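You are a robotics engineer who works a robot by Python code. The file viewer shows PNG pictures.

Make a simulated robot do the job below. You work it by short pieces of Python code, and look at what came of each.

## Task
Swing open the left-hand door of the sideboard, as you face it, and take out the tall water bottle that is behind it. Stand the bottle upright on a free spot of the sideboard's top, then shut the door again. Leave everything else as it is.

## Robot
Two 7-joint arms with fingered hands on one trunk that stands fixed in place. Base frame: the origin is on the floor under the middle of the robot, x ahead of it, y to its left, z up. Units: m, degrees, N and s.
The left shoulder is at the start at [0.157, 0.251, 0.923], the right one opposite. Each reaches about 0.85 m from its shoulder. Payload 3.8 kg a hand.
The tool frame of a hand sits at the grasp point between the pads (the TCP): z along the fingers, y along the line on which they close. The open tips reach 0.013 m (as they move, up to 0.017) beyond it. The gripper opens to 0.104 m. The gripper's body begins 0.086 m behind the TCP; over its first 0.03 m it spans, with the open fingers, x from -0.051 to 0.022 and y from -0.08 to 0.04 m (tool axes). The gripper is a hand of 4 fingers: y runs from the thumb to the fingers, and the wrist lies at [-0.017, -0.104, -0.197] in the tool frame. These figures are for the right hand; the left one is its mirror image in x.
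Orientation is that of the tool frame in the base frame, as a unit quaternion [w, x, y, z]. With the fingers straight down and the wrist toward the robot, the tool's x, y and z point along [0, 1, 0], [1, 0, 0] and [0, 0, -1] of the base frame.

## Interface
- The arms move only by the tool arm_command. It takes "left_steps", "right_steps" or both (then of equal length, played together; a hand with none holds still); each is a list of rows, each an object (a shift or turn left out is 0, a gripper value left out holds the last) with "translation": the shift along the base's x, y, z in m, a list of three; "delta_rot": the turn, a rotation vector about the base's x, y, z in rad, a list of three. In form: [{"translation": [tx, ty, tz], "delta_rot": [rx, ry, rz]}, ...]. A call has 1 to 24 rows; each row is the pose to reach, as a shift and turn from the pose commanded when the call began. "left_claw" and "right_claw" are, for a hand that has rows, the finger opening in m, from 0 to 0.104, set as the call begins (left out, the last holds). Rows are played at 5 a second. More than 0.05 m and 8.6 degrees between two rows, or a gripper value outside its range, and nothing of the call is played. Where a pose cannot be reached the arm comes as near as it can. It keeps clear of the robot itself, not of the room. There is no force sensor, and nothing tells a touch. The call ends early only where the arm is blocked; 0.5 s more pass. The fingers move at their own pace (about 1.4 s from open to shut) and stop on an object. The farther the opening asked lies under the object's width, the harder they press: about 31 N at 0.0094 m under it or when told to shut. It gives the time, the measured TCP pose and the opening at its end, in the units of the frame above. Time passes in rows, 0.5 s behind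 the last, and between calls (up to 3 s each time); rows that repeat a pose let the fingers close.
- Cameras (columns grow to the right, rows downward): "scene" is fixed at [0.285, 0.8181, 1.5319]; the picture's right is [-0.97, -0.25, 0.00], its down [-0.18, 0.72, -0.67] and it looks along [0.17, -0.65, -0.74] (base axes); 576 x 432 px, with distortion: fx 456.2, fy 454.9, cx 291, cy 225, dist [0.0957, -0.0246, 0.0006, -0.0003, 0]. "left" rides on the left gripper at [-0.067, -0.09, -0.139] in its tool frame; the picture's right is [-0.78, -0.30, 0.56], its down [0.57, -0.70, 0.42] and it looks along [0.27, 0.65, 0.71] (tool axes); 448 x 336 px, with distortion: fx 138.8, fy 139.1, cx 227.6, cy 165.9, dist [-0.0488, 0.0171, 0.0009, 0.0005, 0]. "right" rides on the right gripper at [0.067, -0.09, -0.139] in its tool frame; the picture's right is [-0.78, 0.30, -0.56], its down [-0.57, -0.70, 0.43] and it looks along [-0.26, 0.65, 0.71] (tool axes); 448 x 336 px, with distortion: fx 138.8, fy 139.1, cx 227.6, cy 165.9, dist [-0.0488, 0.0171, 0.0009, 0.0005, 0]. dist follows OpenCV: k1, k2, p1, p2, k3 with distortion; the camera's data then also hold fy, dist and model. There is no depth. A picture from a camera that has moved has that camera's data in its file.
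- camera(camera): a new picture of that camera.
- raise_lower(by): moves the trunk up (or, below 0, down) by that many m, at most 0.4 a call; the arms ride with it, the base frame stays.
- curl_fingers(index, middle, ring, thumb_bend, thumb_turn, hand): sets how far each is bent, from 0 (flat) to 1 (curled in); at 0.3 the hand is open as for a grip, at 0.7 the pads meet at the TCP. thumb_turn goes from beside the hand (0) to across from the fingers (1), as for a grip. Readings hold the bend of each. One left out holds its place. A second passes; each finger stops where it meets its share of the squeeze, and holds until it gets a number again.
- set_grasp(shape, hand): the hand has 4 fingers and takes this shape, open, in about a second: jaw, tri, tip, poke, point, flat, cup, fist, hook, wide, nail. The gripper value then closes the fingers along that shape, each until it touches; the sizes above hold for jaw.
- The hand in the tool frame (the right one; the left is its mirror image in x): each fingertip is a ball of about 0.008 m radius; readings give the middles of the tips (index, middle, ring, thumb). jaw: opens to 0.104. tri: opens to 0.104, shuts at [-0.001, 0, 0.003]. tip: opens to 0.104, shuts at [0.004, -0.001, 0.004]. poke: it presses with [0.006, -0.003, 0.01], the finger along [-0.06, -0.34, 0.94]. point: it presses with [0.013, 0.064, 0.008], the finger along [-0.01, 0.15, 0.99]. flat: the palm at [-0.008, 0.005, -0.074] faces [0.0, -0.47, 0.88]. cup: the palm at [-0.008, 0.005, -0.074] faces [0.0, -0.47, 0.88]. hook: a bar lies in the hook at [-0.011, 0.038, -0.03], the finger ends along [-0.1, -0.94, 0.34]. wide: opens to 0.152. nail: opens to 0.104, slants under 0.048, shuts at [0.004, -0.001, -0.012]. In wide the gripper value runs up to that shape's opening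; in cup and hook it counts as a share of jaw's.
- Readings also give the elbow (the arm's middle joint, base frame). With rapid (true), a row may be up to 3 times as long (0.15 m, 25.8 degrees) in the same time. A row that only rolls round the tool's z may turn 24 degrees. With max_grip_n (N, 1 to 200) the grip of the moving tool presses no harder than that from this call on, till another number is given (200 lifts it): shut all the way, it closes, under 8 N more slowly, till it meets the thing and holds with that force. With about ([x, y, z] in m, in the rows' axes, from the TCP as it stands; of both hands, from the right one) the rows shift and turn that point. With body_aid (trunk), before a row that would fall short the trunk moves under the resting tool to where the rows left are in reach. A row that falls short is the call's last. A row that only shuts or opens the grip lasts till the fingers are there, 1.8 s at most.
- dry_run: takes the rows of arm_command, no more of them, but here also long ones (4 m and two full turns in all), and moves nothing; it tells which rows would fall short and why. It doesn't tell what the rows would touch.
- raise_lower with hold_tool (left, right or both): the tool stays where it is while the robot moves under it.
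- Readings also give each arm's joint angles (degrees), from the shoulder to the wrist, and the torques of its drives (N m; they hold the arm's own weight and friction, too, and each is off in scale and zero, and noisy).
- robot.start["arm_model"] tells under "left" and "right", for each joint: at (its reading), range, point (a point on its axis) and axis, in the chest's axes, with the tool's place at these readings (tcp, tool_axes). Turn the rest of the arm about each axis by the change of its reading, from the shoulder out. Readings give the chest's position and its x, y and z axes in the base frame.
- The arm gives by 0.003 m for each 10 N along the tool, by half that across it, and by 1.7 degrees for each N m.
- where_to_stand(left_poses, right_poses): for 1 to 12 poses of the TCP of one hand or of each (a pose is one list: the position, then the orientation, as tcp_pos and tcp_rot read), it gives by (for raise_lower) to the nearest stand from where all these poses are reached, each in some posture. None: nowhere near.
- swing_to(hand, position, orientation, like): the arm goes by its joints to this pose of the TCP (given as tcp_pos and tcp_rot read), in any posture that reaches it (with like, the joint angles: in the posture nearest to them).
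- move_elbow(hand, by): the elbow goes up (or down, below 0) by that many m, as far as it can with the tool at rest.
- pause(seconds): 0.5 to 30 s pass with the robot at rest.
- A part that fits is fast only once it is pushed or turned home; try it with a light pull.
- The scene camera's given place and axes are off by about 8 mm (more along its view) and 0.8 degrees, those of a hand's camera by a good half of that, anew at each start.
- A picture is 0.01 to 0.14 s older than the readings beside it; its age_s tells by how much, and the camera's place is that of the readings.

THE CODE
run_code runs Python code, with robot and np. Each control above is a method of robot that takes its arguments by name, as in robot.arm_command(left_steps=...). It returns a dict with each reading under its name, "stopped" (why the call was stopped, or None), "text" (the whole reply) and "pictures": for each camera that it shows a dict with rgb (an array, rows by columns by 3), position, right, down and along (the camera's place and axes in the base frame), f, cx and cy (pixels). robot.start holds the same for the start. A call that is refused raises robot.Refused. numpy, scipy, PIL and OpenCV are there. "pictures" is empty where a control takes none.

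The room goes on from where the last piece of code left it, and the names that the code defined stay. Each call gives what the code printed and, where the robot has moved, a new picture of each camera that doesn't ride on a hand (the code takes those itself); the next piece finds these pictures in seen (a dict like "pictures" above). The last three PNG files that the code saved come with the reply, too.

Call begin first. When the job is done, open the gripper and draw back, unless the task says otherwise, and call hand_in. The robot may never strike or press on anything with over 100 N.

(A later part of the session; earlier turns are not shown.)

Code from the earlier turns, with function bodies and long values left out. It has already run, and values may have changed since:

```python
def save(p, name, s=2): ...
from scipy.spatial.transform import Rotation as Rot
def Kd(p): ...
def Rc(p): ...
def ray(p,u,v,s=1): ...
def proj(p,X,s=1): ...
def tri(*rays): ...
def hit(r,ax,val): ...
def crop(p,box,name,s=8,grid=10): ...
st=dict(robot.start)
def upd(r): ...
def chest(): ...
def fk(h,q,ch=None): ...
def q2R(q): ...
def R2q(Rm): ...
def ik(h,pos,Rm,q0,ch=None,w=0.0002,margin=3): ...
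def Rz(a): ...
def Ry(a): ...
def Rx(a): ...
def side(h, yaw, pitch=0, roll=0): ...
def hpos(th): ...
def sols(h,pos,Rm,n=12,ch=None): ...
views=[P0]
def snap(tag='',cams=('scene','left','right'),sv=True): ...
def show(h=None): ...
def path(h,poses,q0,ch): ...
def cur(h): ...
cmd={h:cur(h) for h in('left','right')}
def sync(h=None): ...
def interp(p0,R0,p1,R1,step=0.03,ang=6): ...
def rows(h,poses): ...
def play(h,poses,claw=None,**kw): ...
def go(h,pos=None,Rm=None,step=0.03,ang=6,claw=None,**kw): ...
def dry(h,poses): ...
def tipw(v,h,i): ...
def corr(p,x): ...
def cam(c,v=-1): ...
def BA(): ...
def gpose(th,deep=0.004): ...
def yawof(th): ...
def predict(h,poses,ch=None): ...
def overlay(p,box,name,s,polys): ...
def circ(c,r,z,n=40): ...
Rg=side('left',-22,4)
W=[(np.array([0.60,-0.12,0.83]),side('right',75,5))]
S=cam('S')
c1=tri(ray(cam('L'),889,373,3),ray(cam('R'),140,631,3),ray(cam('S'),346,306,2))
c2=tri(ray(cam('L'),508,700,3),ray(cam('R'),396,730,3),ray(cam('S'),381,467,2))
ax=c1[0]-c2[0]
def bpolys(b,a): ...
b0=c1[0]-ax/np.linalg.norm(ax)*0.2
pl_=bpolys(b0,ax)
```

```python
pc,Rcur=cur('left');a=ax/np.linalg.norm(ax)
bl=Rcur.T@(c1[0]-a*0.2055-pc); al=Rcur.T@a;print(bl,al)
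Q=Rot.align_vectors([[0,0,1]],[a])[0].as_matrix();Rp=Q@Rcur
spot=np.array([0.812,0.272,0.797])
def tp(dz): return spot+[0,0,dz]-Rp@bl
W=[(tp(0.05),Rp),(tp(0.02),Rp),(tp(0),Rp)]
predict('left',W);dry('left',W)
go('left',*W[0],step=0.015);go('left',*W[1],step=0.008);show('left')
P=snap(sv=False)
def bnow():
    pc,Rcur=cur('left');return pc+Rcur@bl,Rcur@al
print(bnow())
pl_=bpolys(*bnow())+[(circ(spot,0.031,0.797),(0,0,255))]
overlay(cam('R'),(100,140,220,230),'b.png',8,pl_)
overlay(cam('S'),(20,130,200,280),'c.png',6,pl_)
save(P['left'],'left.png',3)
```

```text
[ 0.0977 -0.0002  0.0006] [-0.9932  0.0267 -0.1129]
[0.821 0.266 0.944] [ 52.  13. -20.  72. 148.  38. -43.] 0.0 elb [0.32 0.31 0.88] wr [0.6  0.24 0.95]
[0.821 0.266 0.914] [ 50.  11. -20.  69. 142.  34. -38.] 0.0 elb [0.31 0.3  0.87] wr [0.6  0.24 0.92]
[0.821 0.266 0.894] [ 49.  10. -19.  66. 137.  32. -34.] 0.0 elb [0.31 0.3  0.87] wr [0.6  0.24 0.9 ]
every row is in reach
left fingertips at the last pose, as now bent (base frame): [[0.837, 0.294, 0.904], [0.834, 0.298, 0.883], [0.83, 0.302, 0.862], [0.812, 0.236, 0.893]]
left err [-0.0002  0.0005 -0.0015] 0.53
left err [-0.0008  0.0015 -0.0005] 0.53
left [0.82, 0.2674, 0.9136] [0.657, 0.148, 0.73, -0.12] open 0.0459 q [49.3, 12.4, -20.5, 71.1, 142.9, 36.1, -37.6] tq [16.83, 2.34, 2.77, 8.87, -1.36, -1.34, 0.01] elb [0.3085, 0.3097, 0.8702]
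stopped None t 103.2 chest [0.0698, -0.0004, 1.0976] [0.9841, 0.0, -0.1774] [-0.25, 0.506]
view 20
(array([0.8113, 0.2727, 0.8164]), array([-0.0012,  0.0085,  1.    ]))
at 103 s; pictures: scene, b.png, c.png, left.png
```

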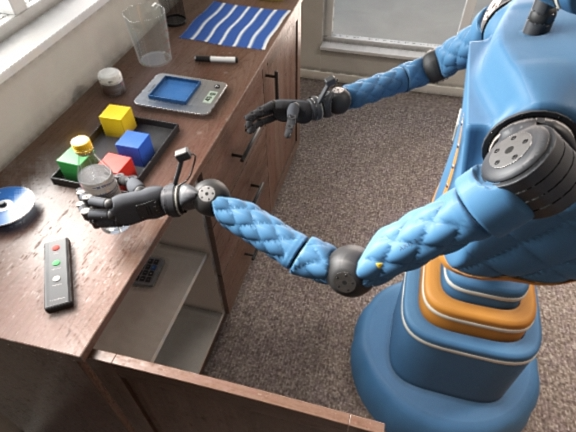

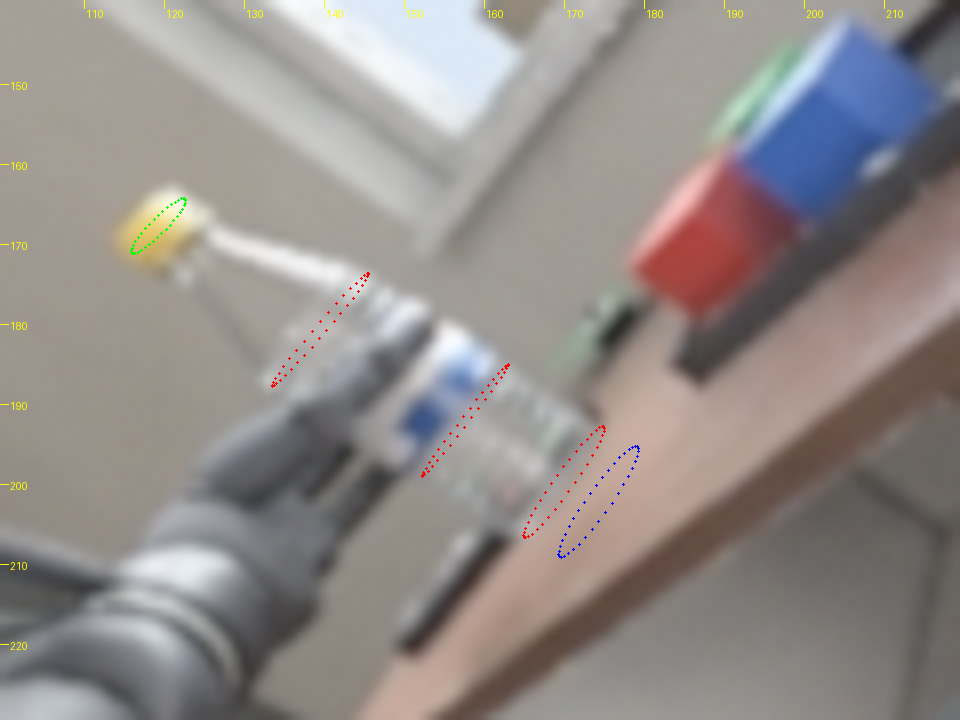

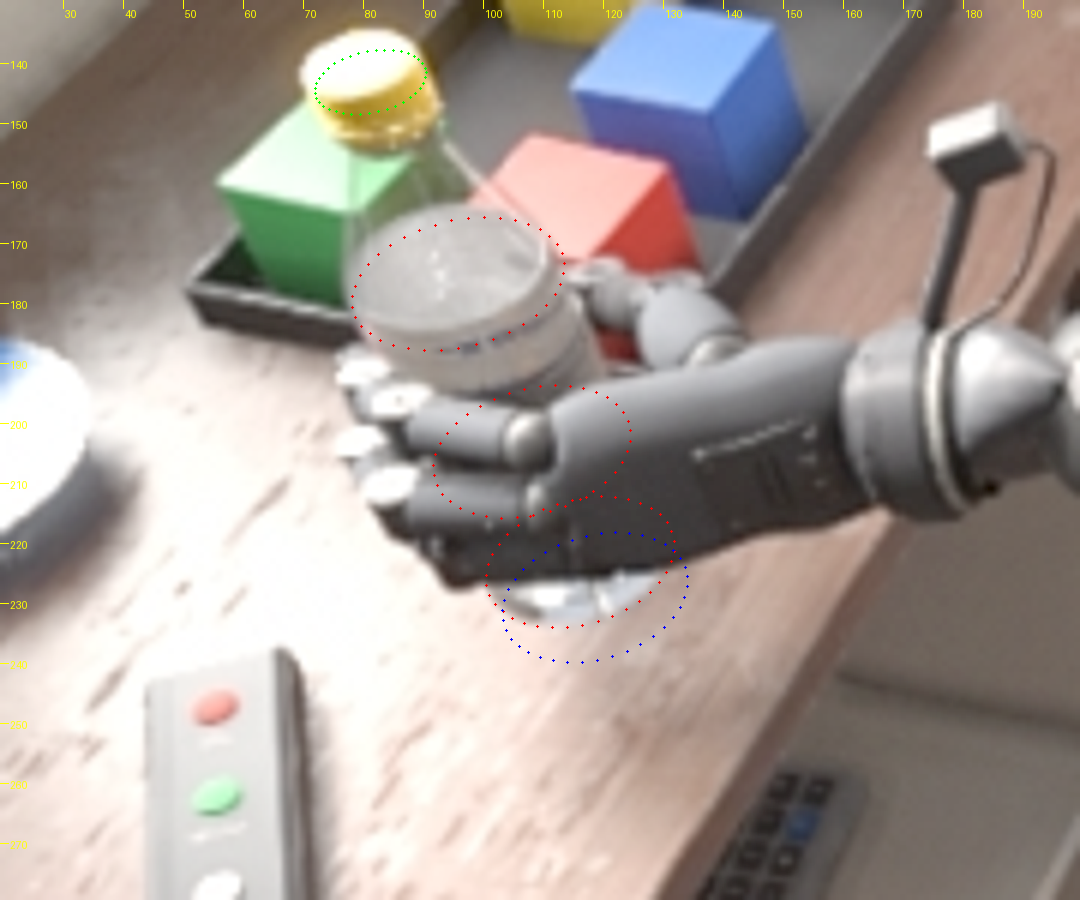

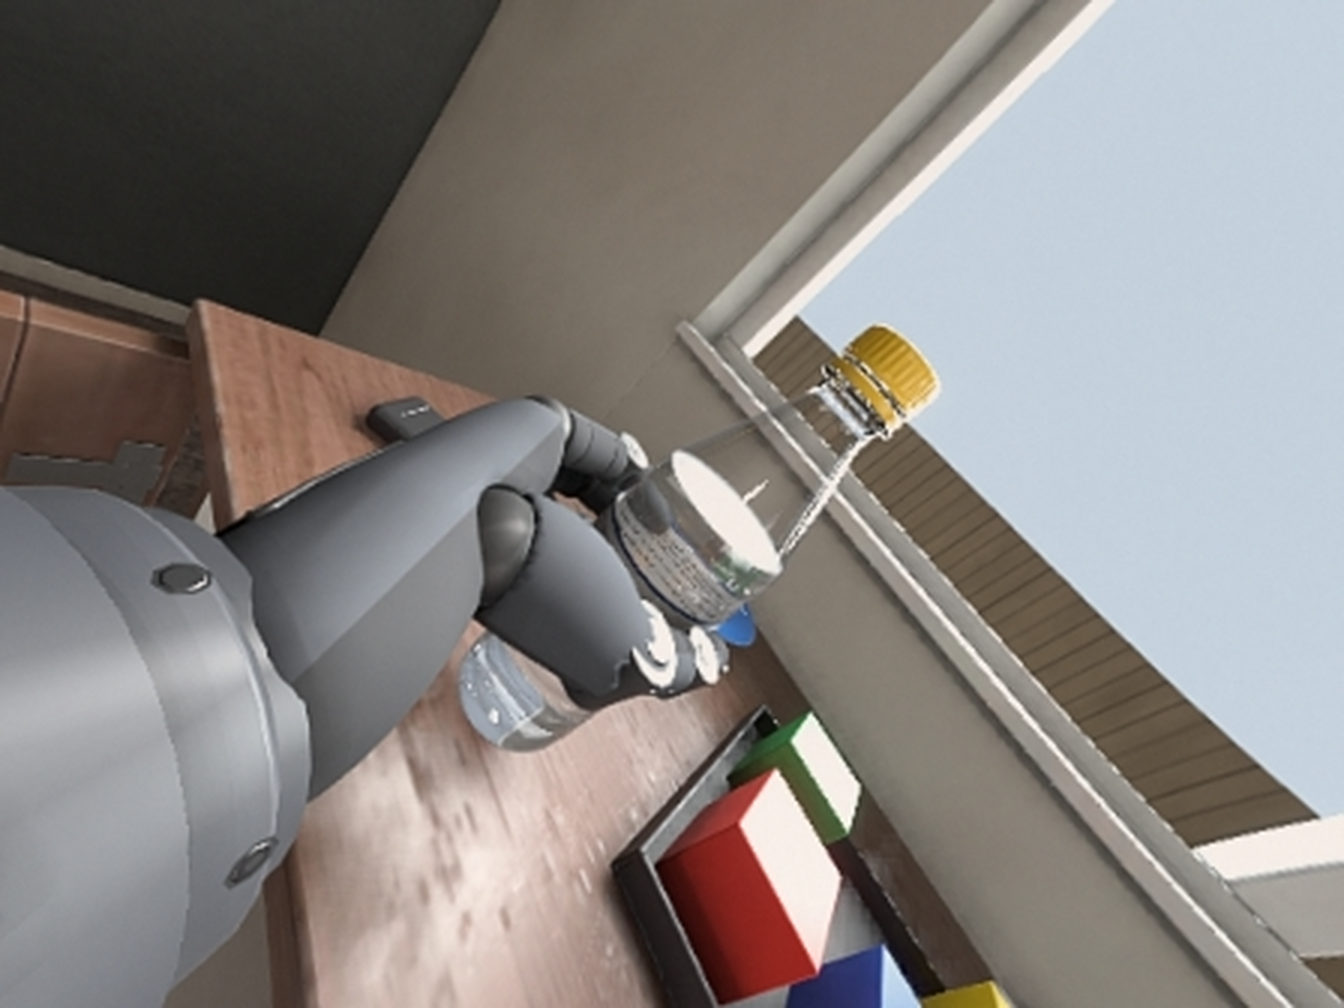

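```python
for dz in[0.012,0.008,0.005,0.002,-0.001,-0.004,-0.007]:
    go('left',tp(dz),Rp,step=0.003)
    tq=st['left_joint torques'];print(dz,st['left_tcp_pos'],tq)
    if tq[3]<5.3: break
P=snap(sv=False)
pl_=bpolys(*bnow())+[(circ(spot,0.031,0.797),(0,0,255))]
overlay(cam('R'),(100,140,220,230),'b.png',8,pl_)
overlay(cam('L'),(140,90,340,270),'a.png',5,pl_)
```

```text
left err [-0.0015  0.0014 -0.0004] 0.58
0.012 [0.8193, 0.2673, 0.9057] [17.33, 1.64, 2.68, 9.28, -1.22, -1.23, -0.04]
left err [0.0003 0.0002 0.0001] 0.59
0.008 [0.8211, 0.2661, 0.9022] [16.65, 2.7, 2.64, 9.52, -1.16, -1.12, -0.1]
left err [0.0004 0.0009 0.0002] 0.47
0.005 [0.8212, 0.2668, 0.8993] [16.81, 1.64, 2.63, 9.62, -1.23, -1.12, -0.06]
left err [-0.0006  0.0006  0.0017] 0.6
0.002 [0.8202, 0.2665, 0.8978] [15.14, 1.48, 1.95, 7.48, -0.78, -0.75, -0.13]
left err [-0.0005  0.0006  0.0043] 0.39
-0.001 [0.8203, 0.2665, 0.8974] [11.73, 1.47, 0.92, 4.88, -0.16, -0.16, -0.3]
view 21
at 107 s; pictures: scene, b.png, a.png
```

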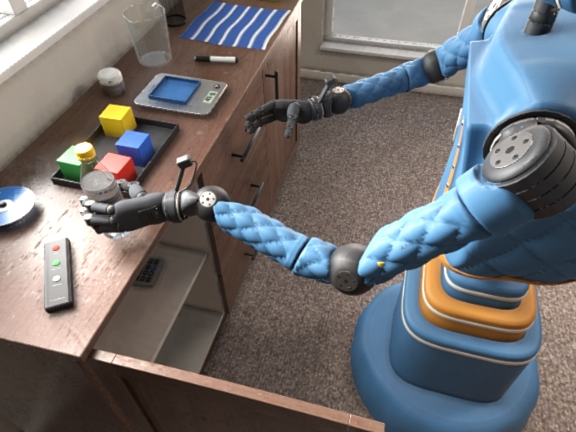

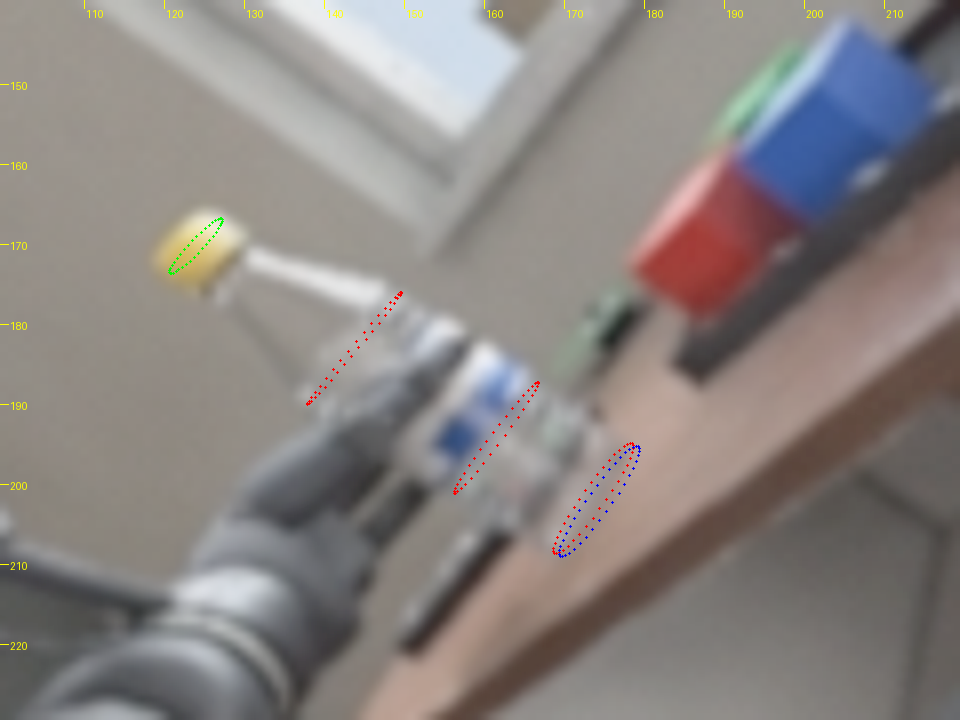

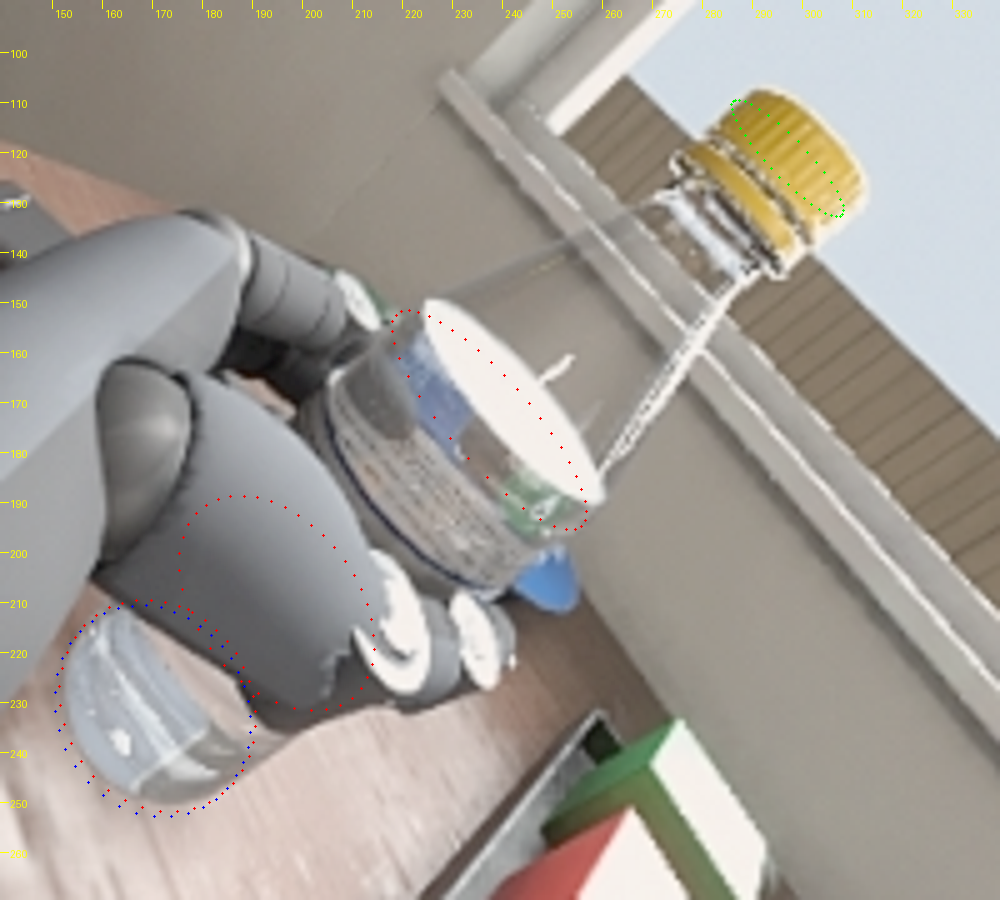

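```python
go('left',tp(0.001),Rp,step=0.003)
for c in(0.05,0.058,0.07,0.104):
    play('left',[(tp(0.001),Rp)]*3,claw=c);print(st['left_opening'],st['left_fingertips'])
P=snap(sv=False)
overlay(cam('S'),(20,130,200,280),'c.png',6,pl_)
overlay(cam('L'),(140,90,340,270),'a.png',5,pl_)
```

```text
left err [-0.0007  0.0005  0.0025] 0.25
left err [0.0001 0.     0.0009] 0.44
0.051 [[-0.0098, 0.0318, 0.0041], [0.0116, 0.0355, 0.0039], [0.033, 0.0362, 0.0002], [-0.0011, -0.0333, 0.0026]]
left err [-0.0001  0.0005  0.001 ] 0.47
0.0569 [[-0.0097, 0.0363, 0.0037], [0.0109, 0.0368, 0.0037], [0.0324, 0.0376, -0.0003], [-0.0001, -0.0371, 0.003]]
left err [-0.0001  0.0002  0.0011] 0.47
0.0685 [[-0.011, 0.0425, 0.0039], [0.0111, 0.0421, 0.0039], [0.0333, 0.0424, 0.0006], [0.0009, -0.0442, 0.0028]]
left err [-0.0001  0.0003  0.0011] 0.47
0.0968 [[-0.0121, 0.0589, 0.0018], [0.0111, 0.06, 0.0041], [0.0349, 0.0591, 0.0007], [-0.0001, -0.0602, 0.0012]]
view 22
at 118 s; pictures: scene, c.png, a.png
```

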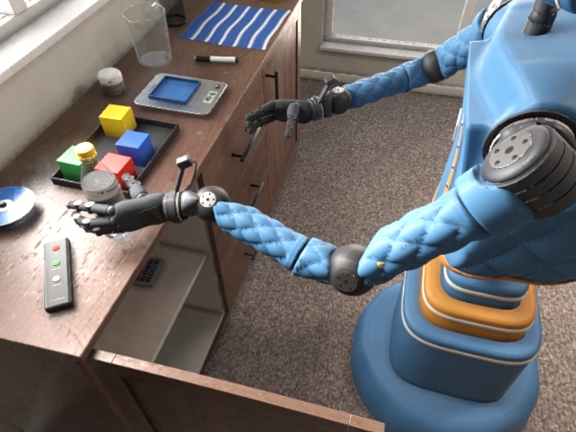

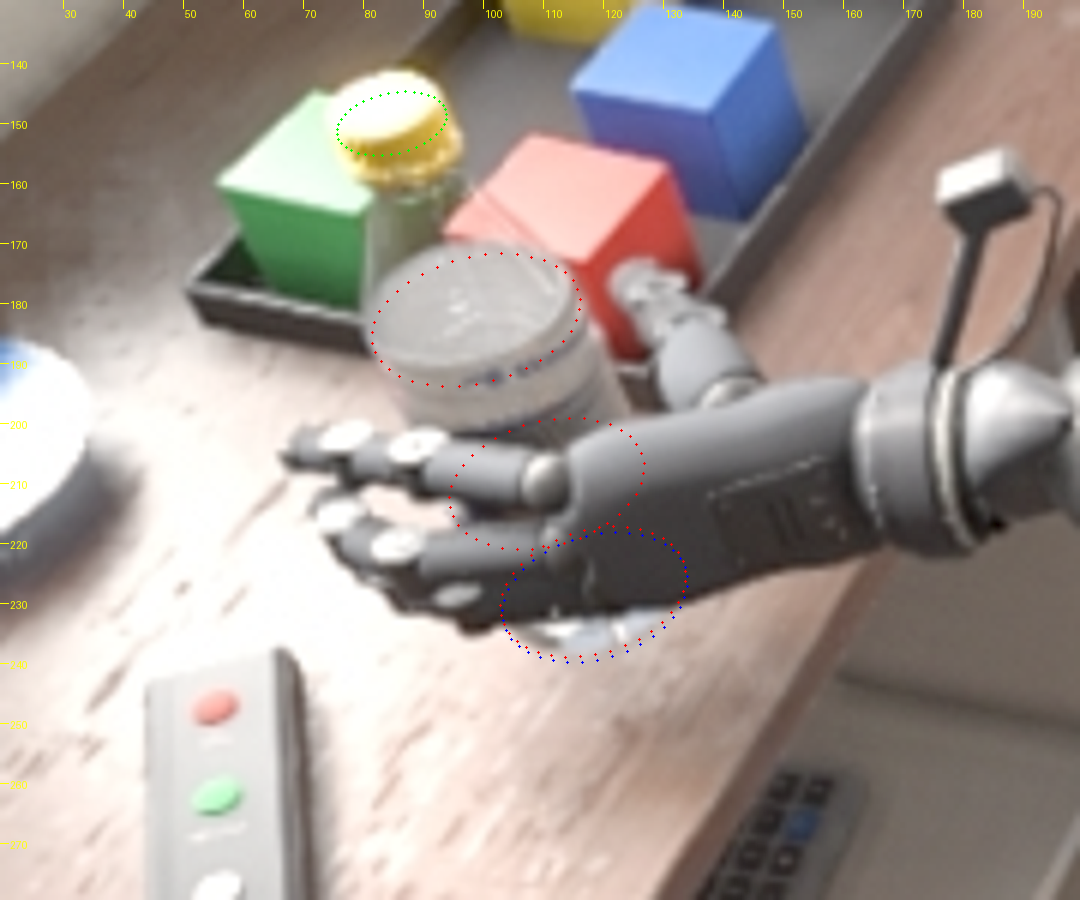

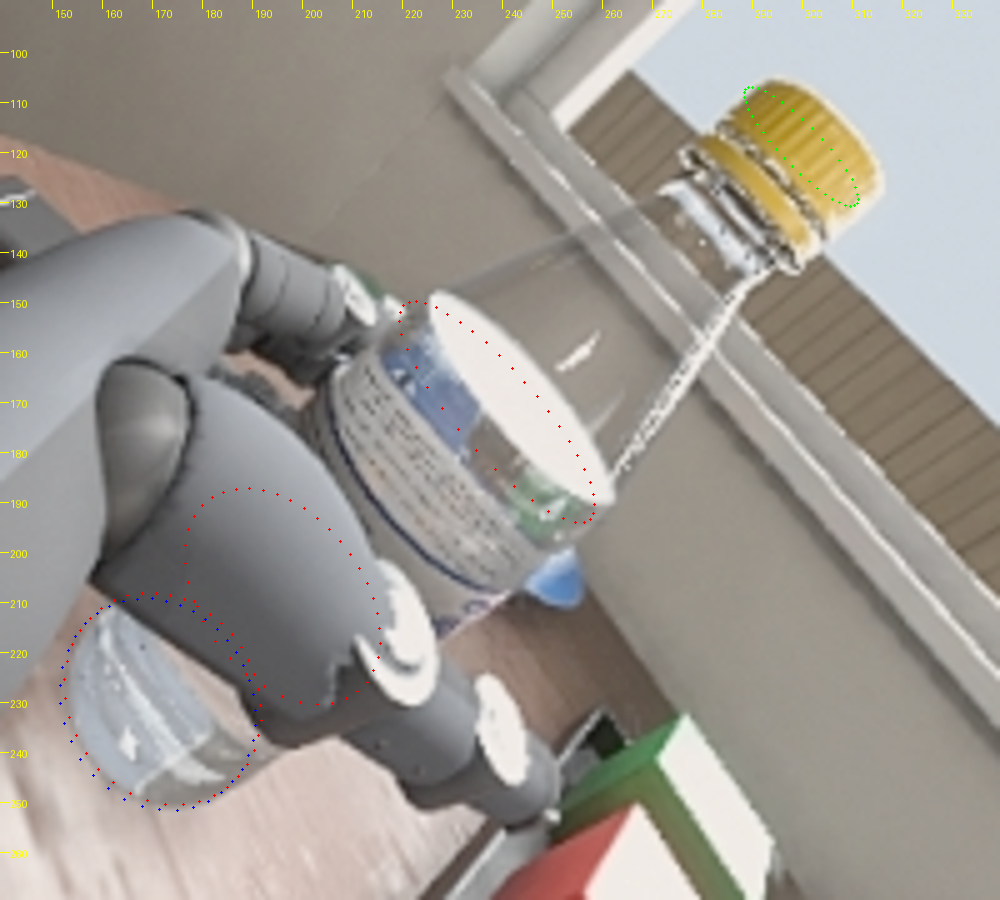

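```python
p0=cmd['left'][0];d=Rp[:,2].copy();d[2]=0;d/=np.linalg.norm(d)
go('left',p0-d*0.10+[0,0,0.01],Rp,step=0.012)
go('left',[0.64,0.30,0.91],side('left',-25,8),step=0.02)
go('right',[0.55,-0.28,0.84],side('right',55,10),step=0.025)
show()
P=snap(cams=('scene',))
def camclear(q,ch):
    p,T,pts=fk('left',q,ch);c=p+T@np.array([-0.067,-0.09,-0.139]);e,w=pts[3],pts[5]
    u=(e-w)/np.linalg.norm(e-w);s=np.clip((c-w)@u,0,.3);return np.linalg.norm(c-w-s*u)
for v in(9,10,11,12):
    s=views[v]['st'];print(v,camclear(s['left_joint angles'],(np.array(s['chest position']),np.array(s['chest axes']).T)))
s=views[10]['st'];ch10=(np.array(s['chest position']),np.array(s['chest axes']).T)
for pitch in(3,12,20):
  for yaw in(-60,-70):
    Rm=side('left',yaw,pitch);p=hpos(90)+Rm[:,2]*0.008
    for back in(0,0.04):
        q,e=ik('left',p-Rm[:,2]*back,Rm,s['left_joint angles'],ch10);print(pitch,yaw,back,np.round(q),round(e,4),round(camclear(q,ch10),3))
```

```text
left err [-0.0005  0.0005 -0.0008] 0.47
left err [-0.0009 -0.0008 -0.0014] 0.3
right err [-0.0011  0.0011 -0.0014] 0.24
left [0.64, 0.2991, 0.9102] [0.641, 0.161, 0.736, -0.144] open 0.0968 q [19.3, 30.1, -15.3, 117.1, 157.1, 50.0, -43.6] tq [8.46, 6.97, 3.7, 6.16, -0.95, -0.74, -0.19] elb [0.1575, 0.4059, 0.8221]
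right [0.5489, -0.2789, 0.8386] [-0.298, 0.68, 0.355, 0.569] open 0.1035 q [4.9, 61.3, -23.9, 116.3, 134.8, 17.1, 2.6] tq [6.69, 7.96, 4.19, 3.75, -0.67, 0.32, 0.04] elb [0.0964, -0.5293, 0.931]
stopped None t 126.3 chest [0.0685, -0.0002, 1.0991] [0.9844, 0.0002, -0.1758] [-0.25, 0.506]
view 23
9 0.04662031301888065
10 0.029033387856888353
11 0.02403448249619313
12 0.0634661385317985
3 -60 0 [  7.  82. -91.  65.  70. 103. 101.] 0.0 0.03
3 -60 0.04 [  4.  78. -92.  51.  74. 109. 109.] 0.0 0.025
3 -70 0 [ 10.  80. -91.  55.  61. 106. 107.] 0.0 0.026
3 -70 0.04 [  2.  73. -81.  35.  61. 112. 118.] 0.0 0.031
12 -60 0 [  6.  88. -92.  72.  69.  96.  94.] 0.0 0.042
12 -60 0.04 [  4.  86. -93.  62.  72. 103. 100.] 0.0 0.031
12 -70 0 [  9.  86. -90.  63.  59.  98.  99.] 0.0 0.037
12 -70 0.04 [  8.  82. -92.  50.  62. 105. 106.] 0.0 0.027
20 -60 0 [  6.  93. -92.  78.  69.  90.  88.] 0.0 0.055
20 -60 0.04 [  4.  92. -94.  70.  70.  96.  93.] 0.0 0.044
20 -70 0 [  9.  91. -90.  70.  58.  91.  92.] 0.0 0.049
20 -70 0.04 [  7.  90. -91.  60.  60.  98.  98.] 0.0 0.038
at 126 s; pictures: scene, scene.png
```

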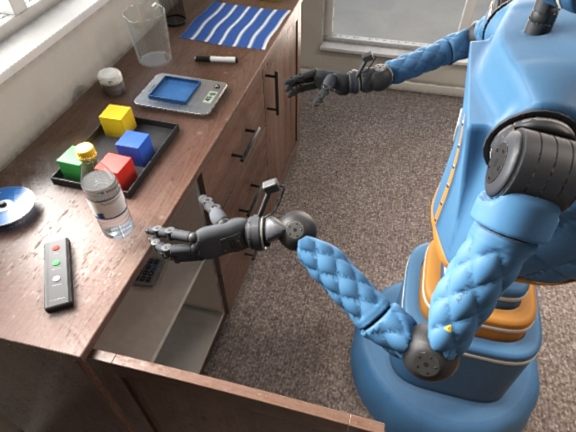

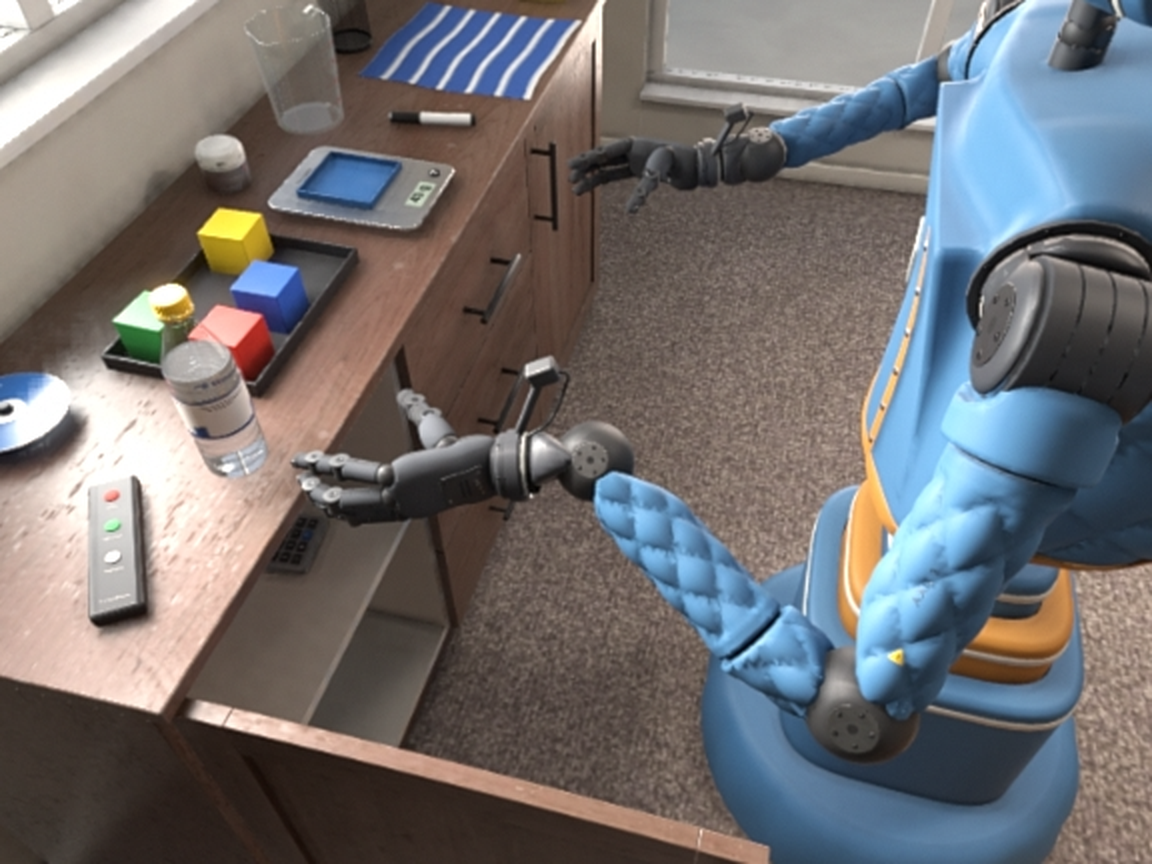

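```python
upd(robot.raise_lower(by=0.11));sync()
go('left',[0.58,0.29,0.95],side('left',-25,12),step=0.025,claw=0.035)
upd(robot.move_elbow(hand='left',by=0.10));show('left')
PIT=20
W=[(np.array([0.42,0.50,0.95]),side('left',-40,22)),(np.array([0.225,0.625,0.96]),side('left',-62,25))]
predict('left',W);dry('left',W)
for w in W: go('left',*w,step=0.025,ang=4);show('left')
P=snap(cams=('scene','left'))
```

```text
left err [-0.0023  0.0018  0.0024] 0.33
left [0.579, 0.2906, 0.9504] [0.614, 0.166, 0.76, -0.134] open 0.0343 q [37.1, 56.1, -64.5, 115.4, 148.9, 67.1, -1.1] tq [8.17, 8.79, 6.18, 4.35, -1.3, 0.08, -0.19] elb [0.1708, 0.5015, 1.0456]
stopped None t 133.3 chest [0.0345, -0.0003, 1.2091] [0.9961, 0.0001, -0.0884] [-0.36, 0.396]
[0.42 0.5  0.95] [ 27. 103. -77. 114. 106.  39.  59.] 0.0 elb [0.04 0.57 1.25] wr [0.21 0.54 1.01]
[0.225 0.625 0.96 ] [  7. 107. -92.  77.  61.  83. 102.] 0.0 elb [0.05 0.57 1.27] wr [0.05 0.74 1.03]
every row is in reach
left fingertips at the last pose, as now bent (base frame): [[0.25, 0.631, 0.969], [0.246, 0.638, 0.951], [0.242, 0.649, 0.934], [0.203, 0.611, 0.962]]
left err [-0.0007  0.      0.0021] 0.21
left [0.4193, 0.5, 0.9521] [0.526, 0.282, 0.78, -0.191] open 0.0343 q [24.1, 104.7, -74.9, 115.5, 106.1, 40.9, 59.7] tq [3.56, 20.25, 4.84, 0.84, -0.27, 1.21, -0.19] elb [0.0412, 0.5698, 1.2596]
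stopped None t 136.5 chest [0.0352, 0.0015, 1.2076] [0.996, 0.0, -0.0891] [-0.36, 0.396]
left err [-0.0007  0.001   0.003 ] 0.33
left [0.2243, 0.626, 0.963] [0.463, 0.434, 0.722, -0.278] open 0.0343 q [12.2, 107.7, -95.6, 78.1, 59.1, 82.8, 101.9] tq [0.21, 24.94, 0.85, -2.51, 0.65, 1.17, -0.19] elb [0.0403, 0.5665, 1.2747]
stopped None t 138.9 chest [0.0349, 0.002, 1.2076] [0.9961, -0.0001, -0.0887] [-0.36, 0.396]
view 24
at 139 s; pictures: scene, scene.png, left.png
```

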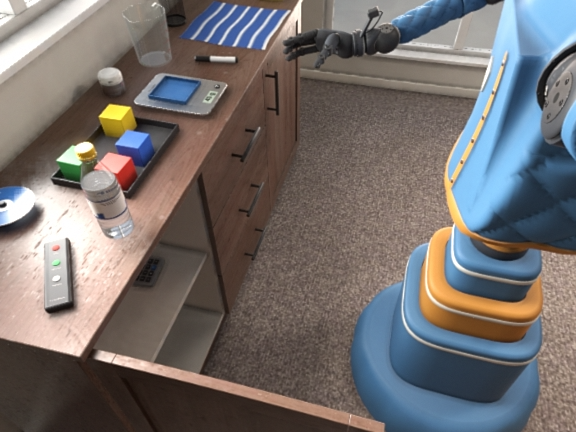

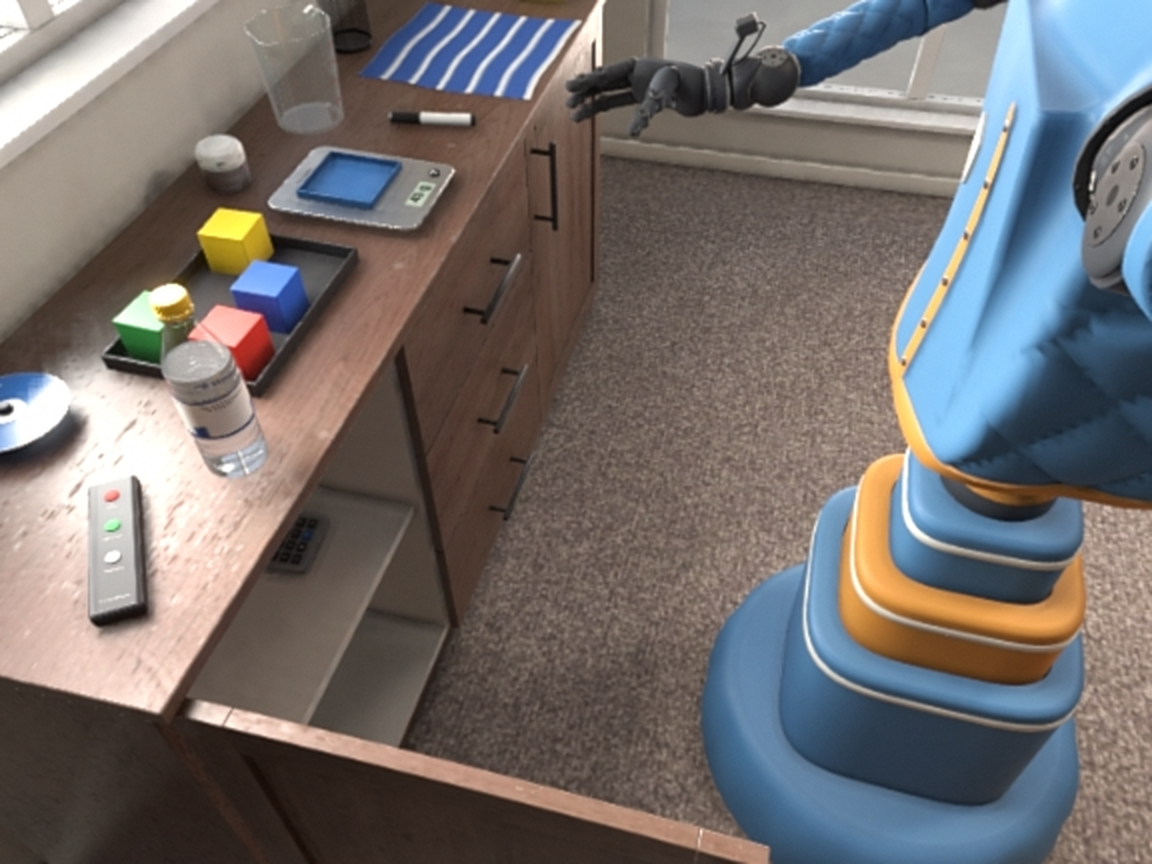

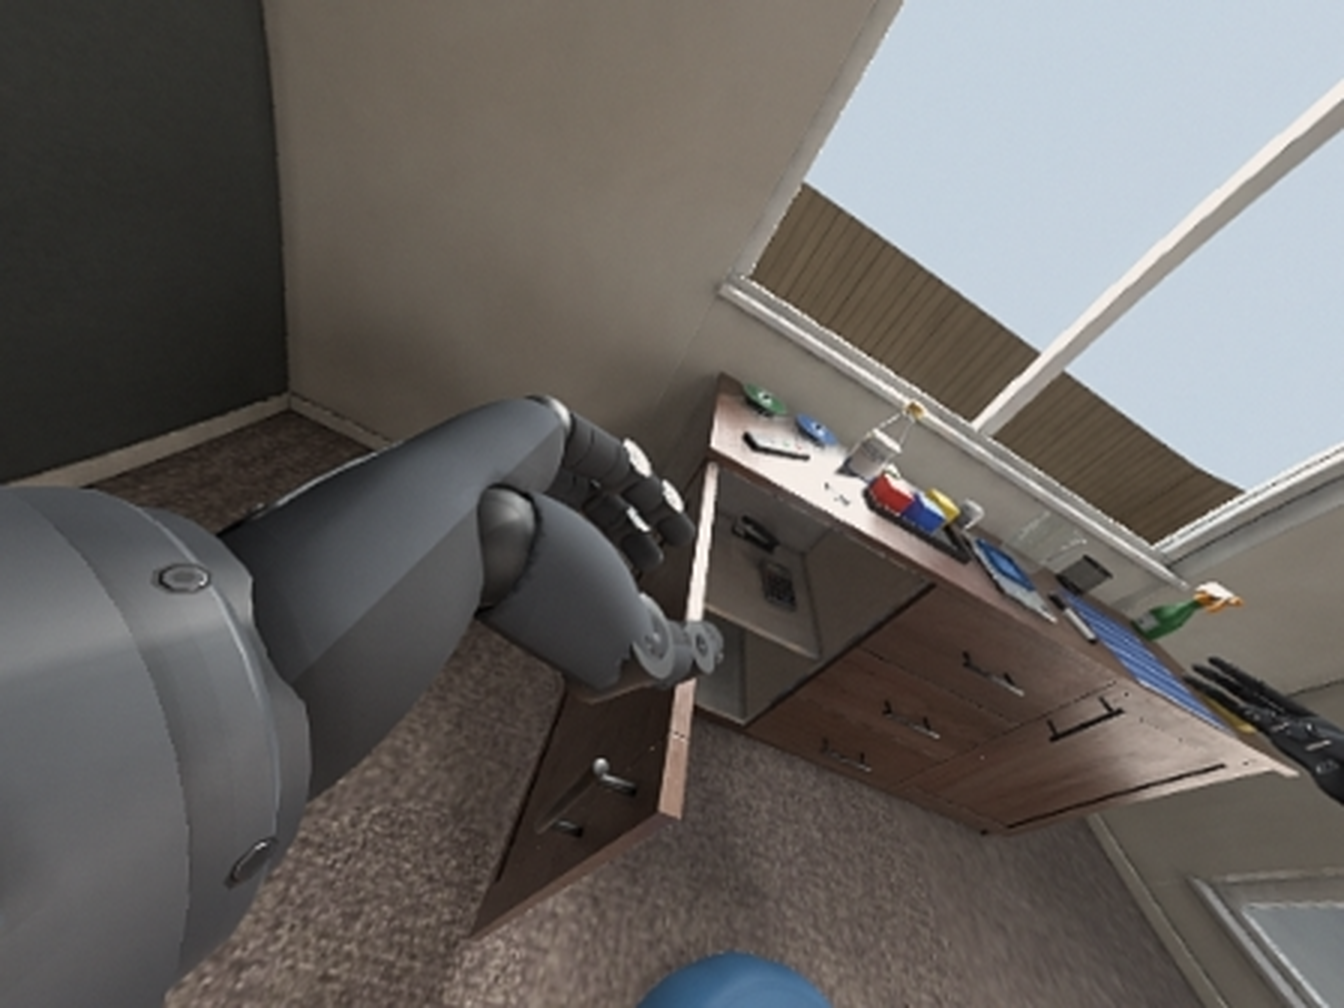

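```python
upd(robot.raise_lower(by=-0.2));sync();show('left')
print('bar top',tri(ray(cam('L',24),601,766,3),ray(cam('L',12),601,766,3),ray(cam('L',11),844,523,3)),hpos(90))
def yawof(th): return -12-54*th/90
def gpose(th,deep=0.006,z=0.0):
    Rm=side('left',yawof(th),PIT);d=Rm[:,2].copy();d[2]=0;d/=np.linalg.norm(d); return hpos(th)+d*deep+[0,0,z],Rm
go('left',*gpose(90,-0.04,0.05),step=0.015);go('left',*gpose(90,-0.035),step=0.015);show('left')
print(camclear(st['left_joint angles'],chest()))
dry('left',[gpose(t) for t in range(90,-1,-5)])
P=snap(cams=('scene','left'))
print(proj(cam('L'),[hpos(90)+[0,0,0.07],hpos(90)-[0,0,0.096]],3))
```

```text
left [0.2248, 0.6249, 0.7635] [0.463, 0.433, 0.722, -0.277] open 0.0343 q [11.7, 105.5, -102.1, 76.2, 66.3, 96.9, 95.1] tq [-0.46, 25.02, -0.64, -2.83, 0.29, 1.16, -0.08] elb [0.1142, 0.5692, 1.0663]
stopped None t 141.9 chest [0.1024, 0.0013, 1.0123] [0.9636, -0.0002, -0.2675] [-0.16, 0.596]
bar top (array([0.2422, 0.5752, 0.7409]), [0.0011, 0.0006, 0.0008]) [0.2445 0.574  0.67  ]
left err [ 0.0001 -0.0009 -0.0016] 0.31
left err [-0.0013  0.0014 -0.0002] 0.3
left [0.229, 0.6074, 0.6698] [0.48, 0.446, 0.689, -0.311] open 0.0343 q [11.8, 87.7, -100.0, 59.8, 65.2, 98.2, 96.5] tq [-0.82, 26.47, -0.43, -2.16, 0.43, 1.18, -0.19] elb [0.1109, 0.5688, 0.9669]
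stopped None t 144.4 chest [0.1026, 0.0013, 1.0122] [0.9635, -0.0002, -0.2678] [-0.16, 0.596]
0.03828571911638846
every row is in reach
left fingertips at the last pose, as now bent (base frame): [[0.718, 0.066, 0.676], [0.712, 0.067, 0.658], [0.702, 0.07, 0.639], [0.704, 0.017, 0.668]]
view 25
[[852.0125 478.1592]
 [640.718  683.3224]]
at 144 s; pictures: scene, scene.png, left.png
```

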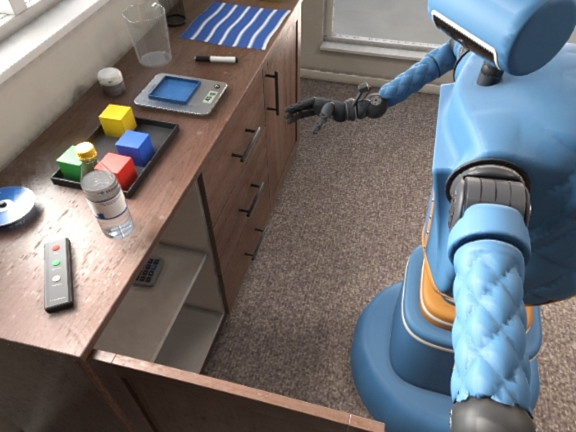

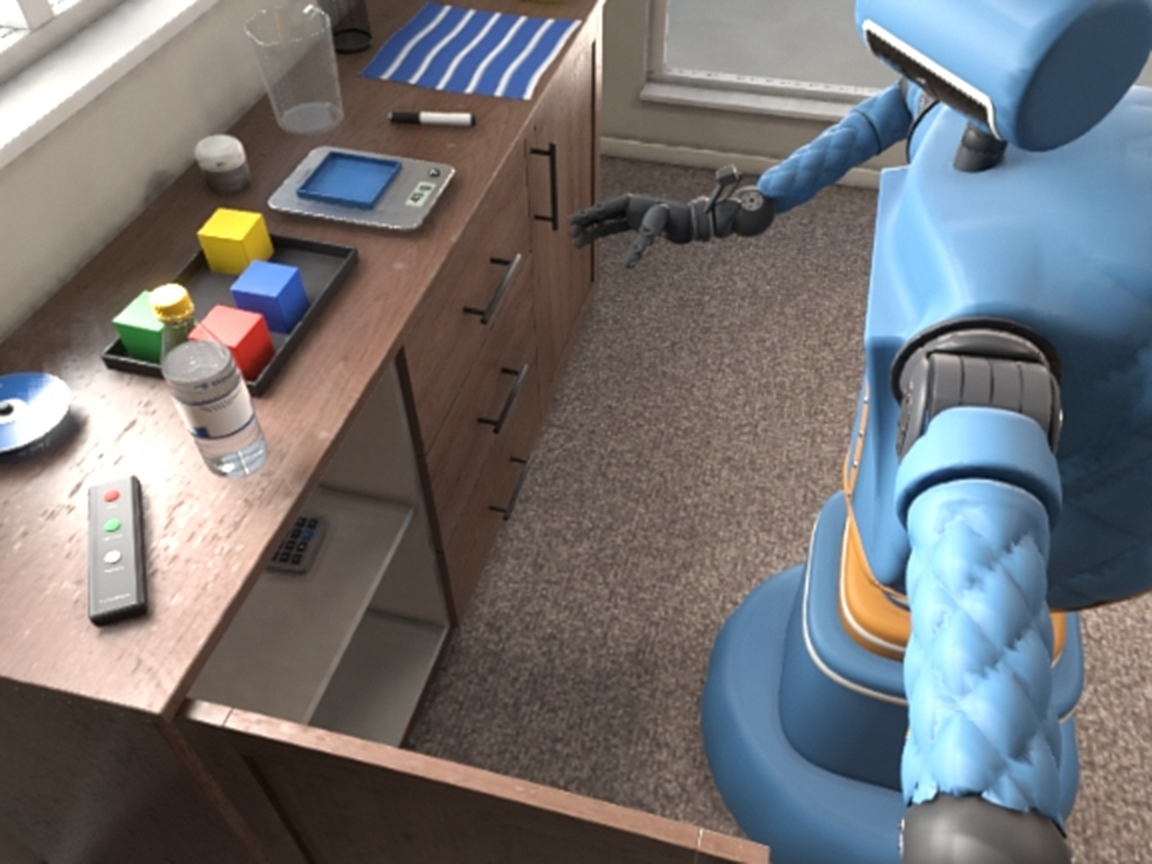

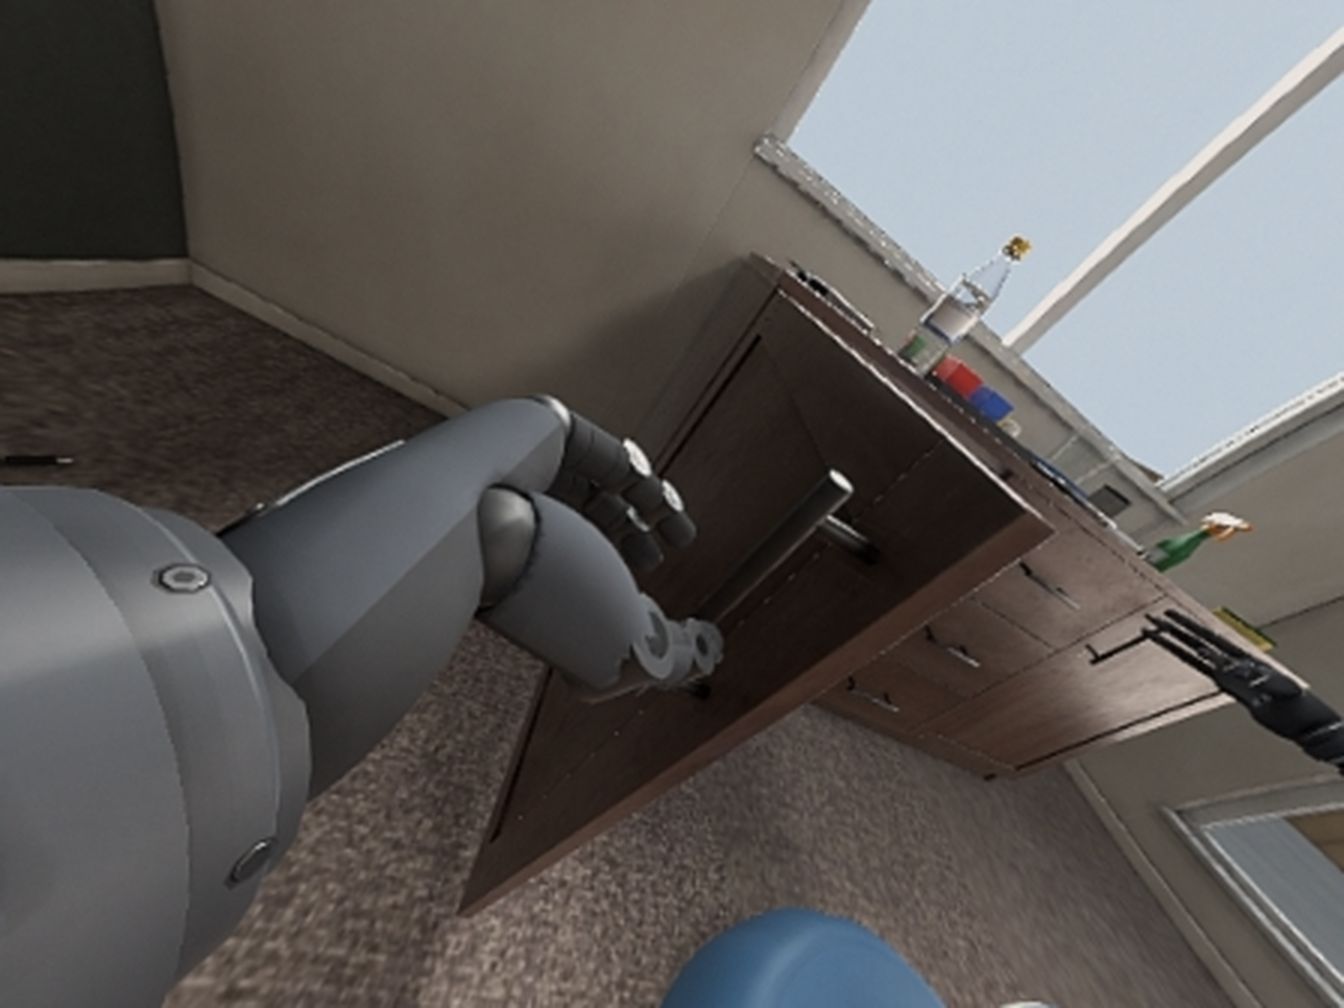

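```python
go('left',*gpose(90,0.007),step=0.008)
play('left',[gpose(90,0.007)]*4,claw=0.0,max_grip_n=20);show('left');print(st['left_fingertips'])
P=snap(cams=('left',),sv=False);crop(P['left'],(140,110,340,260),'a.png',5)
play('left',[gpose(t,0.008) for t in [89.5,88.5]+list(np.arange(87,61,-1.5))+[60.5,60]]);show('left');print(st['left_fingertips'])
P=snap(cams=('scene','left'))
```

```text
left err [ 0.0008  0.0019 -0.001 ] 0.3
left err [ 0.001   0.0021 -0.0011] 0.53
left [0.2483, 0.5697, 0.6689] [0.48, 0.449, 0.688, -0.309] open 0.0 q [13.8, 92.4, -97.3, 73.3, 62.3, 90.8, 90.0] tq [-0.43, 24.1, -0.66, -1.92, 0.04, 1.27, -0.03] elb [0.1142, 0.5738, 0.9904]
stopped None t 148.3 chest [0.1027, 0.0012, 1.0121] [0.9634, -0.0002, -0.2679] [-0.16, 0.596]
[[-0.0072, 0.0047, 0.0027], [0.0111, 0.0048, 0.0011], [0.03, 0.0122, 0.0], [0.0003, -0.0036, 0.0011]]
view 26
left err [-0.0007  0.0008  0.0001] 0.32
left [0.2968, 0.3171, 0.6701] [0.522, 0.335, 0.749, -0.233] open 0.0 q [14.1, 86.7, -94.6, 129.9, 90.5, 76.5, 32.4] tq [0.22, 16.48, 0.15, 4.25, -1.15, 0.71, -0.09] elb [0.1153, 0.5703, 0.9623]
stopped None t 153.2 chest [0.1032, 0.0002, 1.0104] [0.9635, 0.0, -0.2679] [-0.16, 0.596]
[[-0.0074, 0.0048, 0.004], [0.0116, 0.005, 0.0032], [0.0297, 0.0057, -0.0005], [0.0014, -0.0024, 0.0017]]
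view 27
at 153 s; pictures: scene, a.png, scene.png, left.png
```

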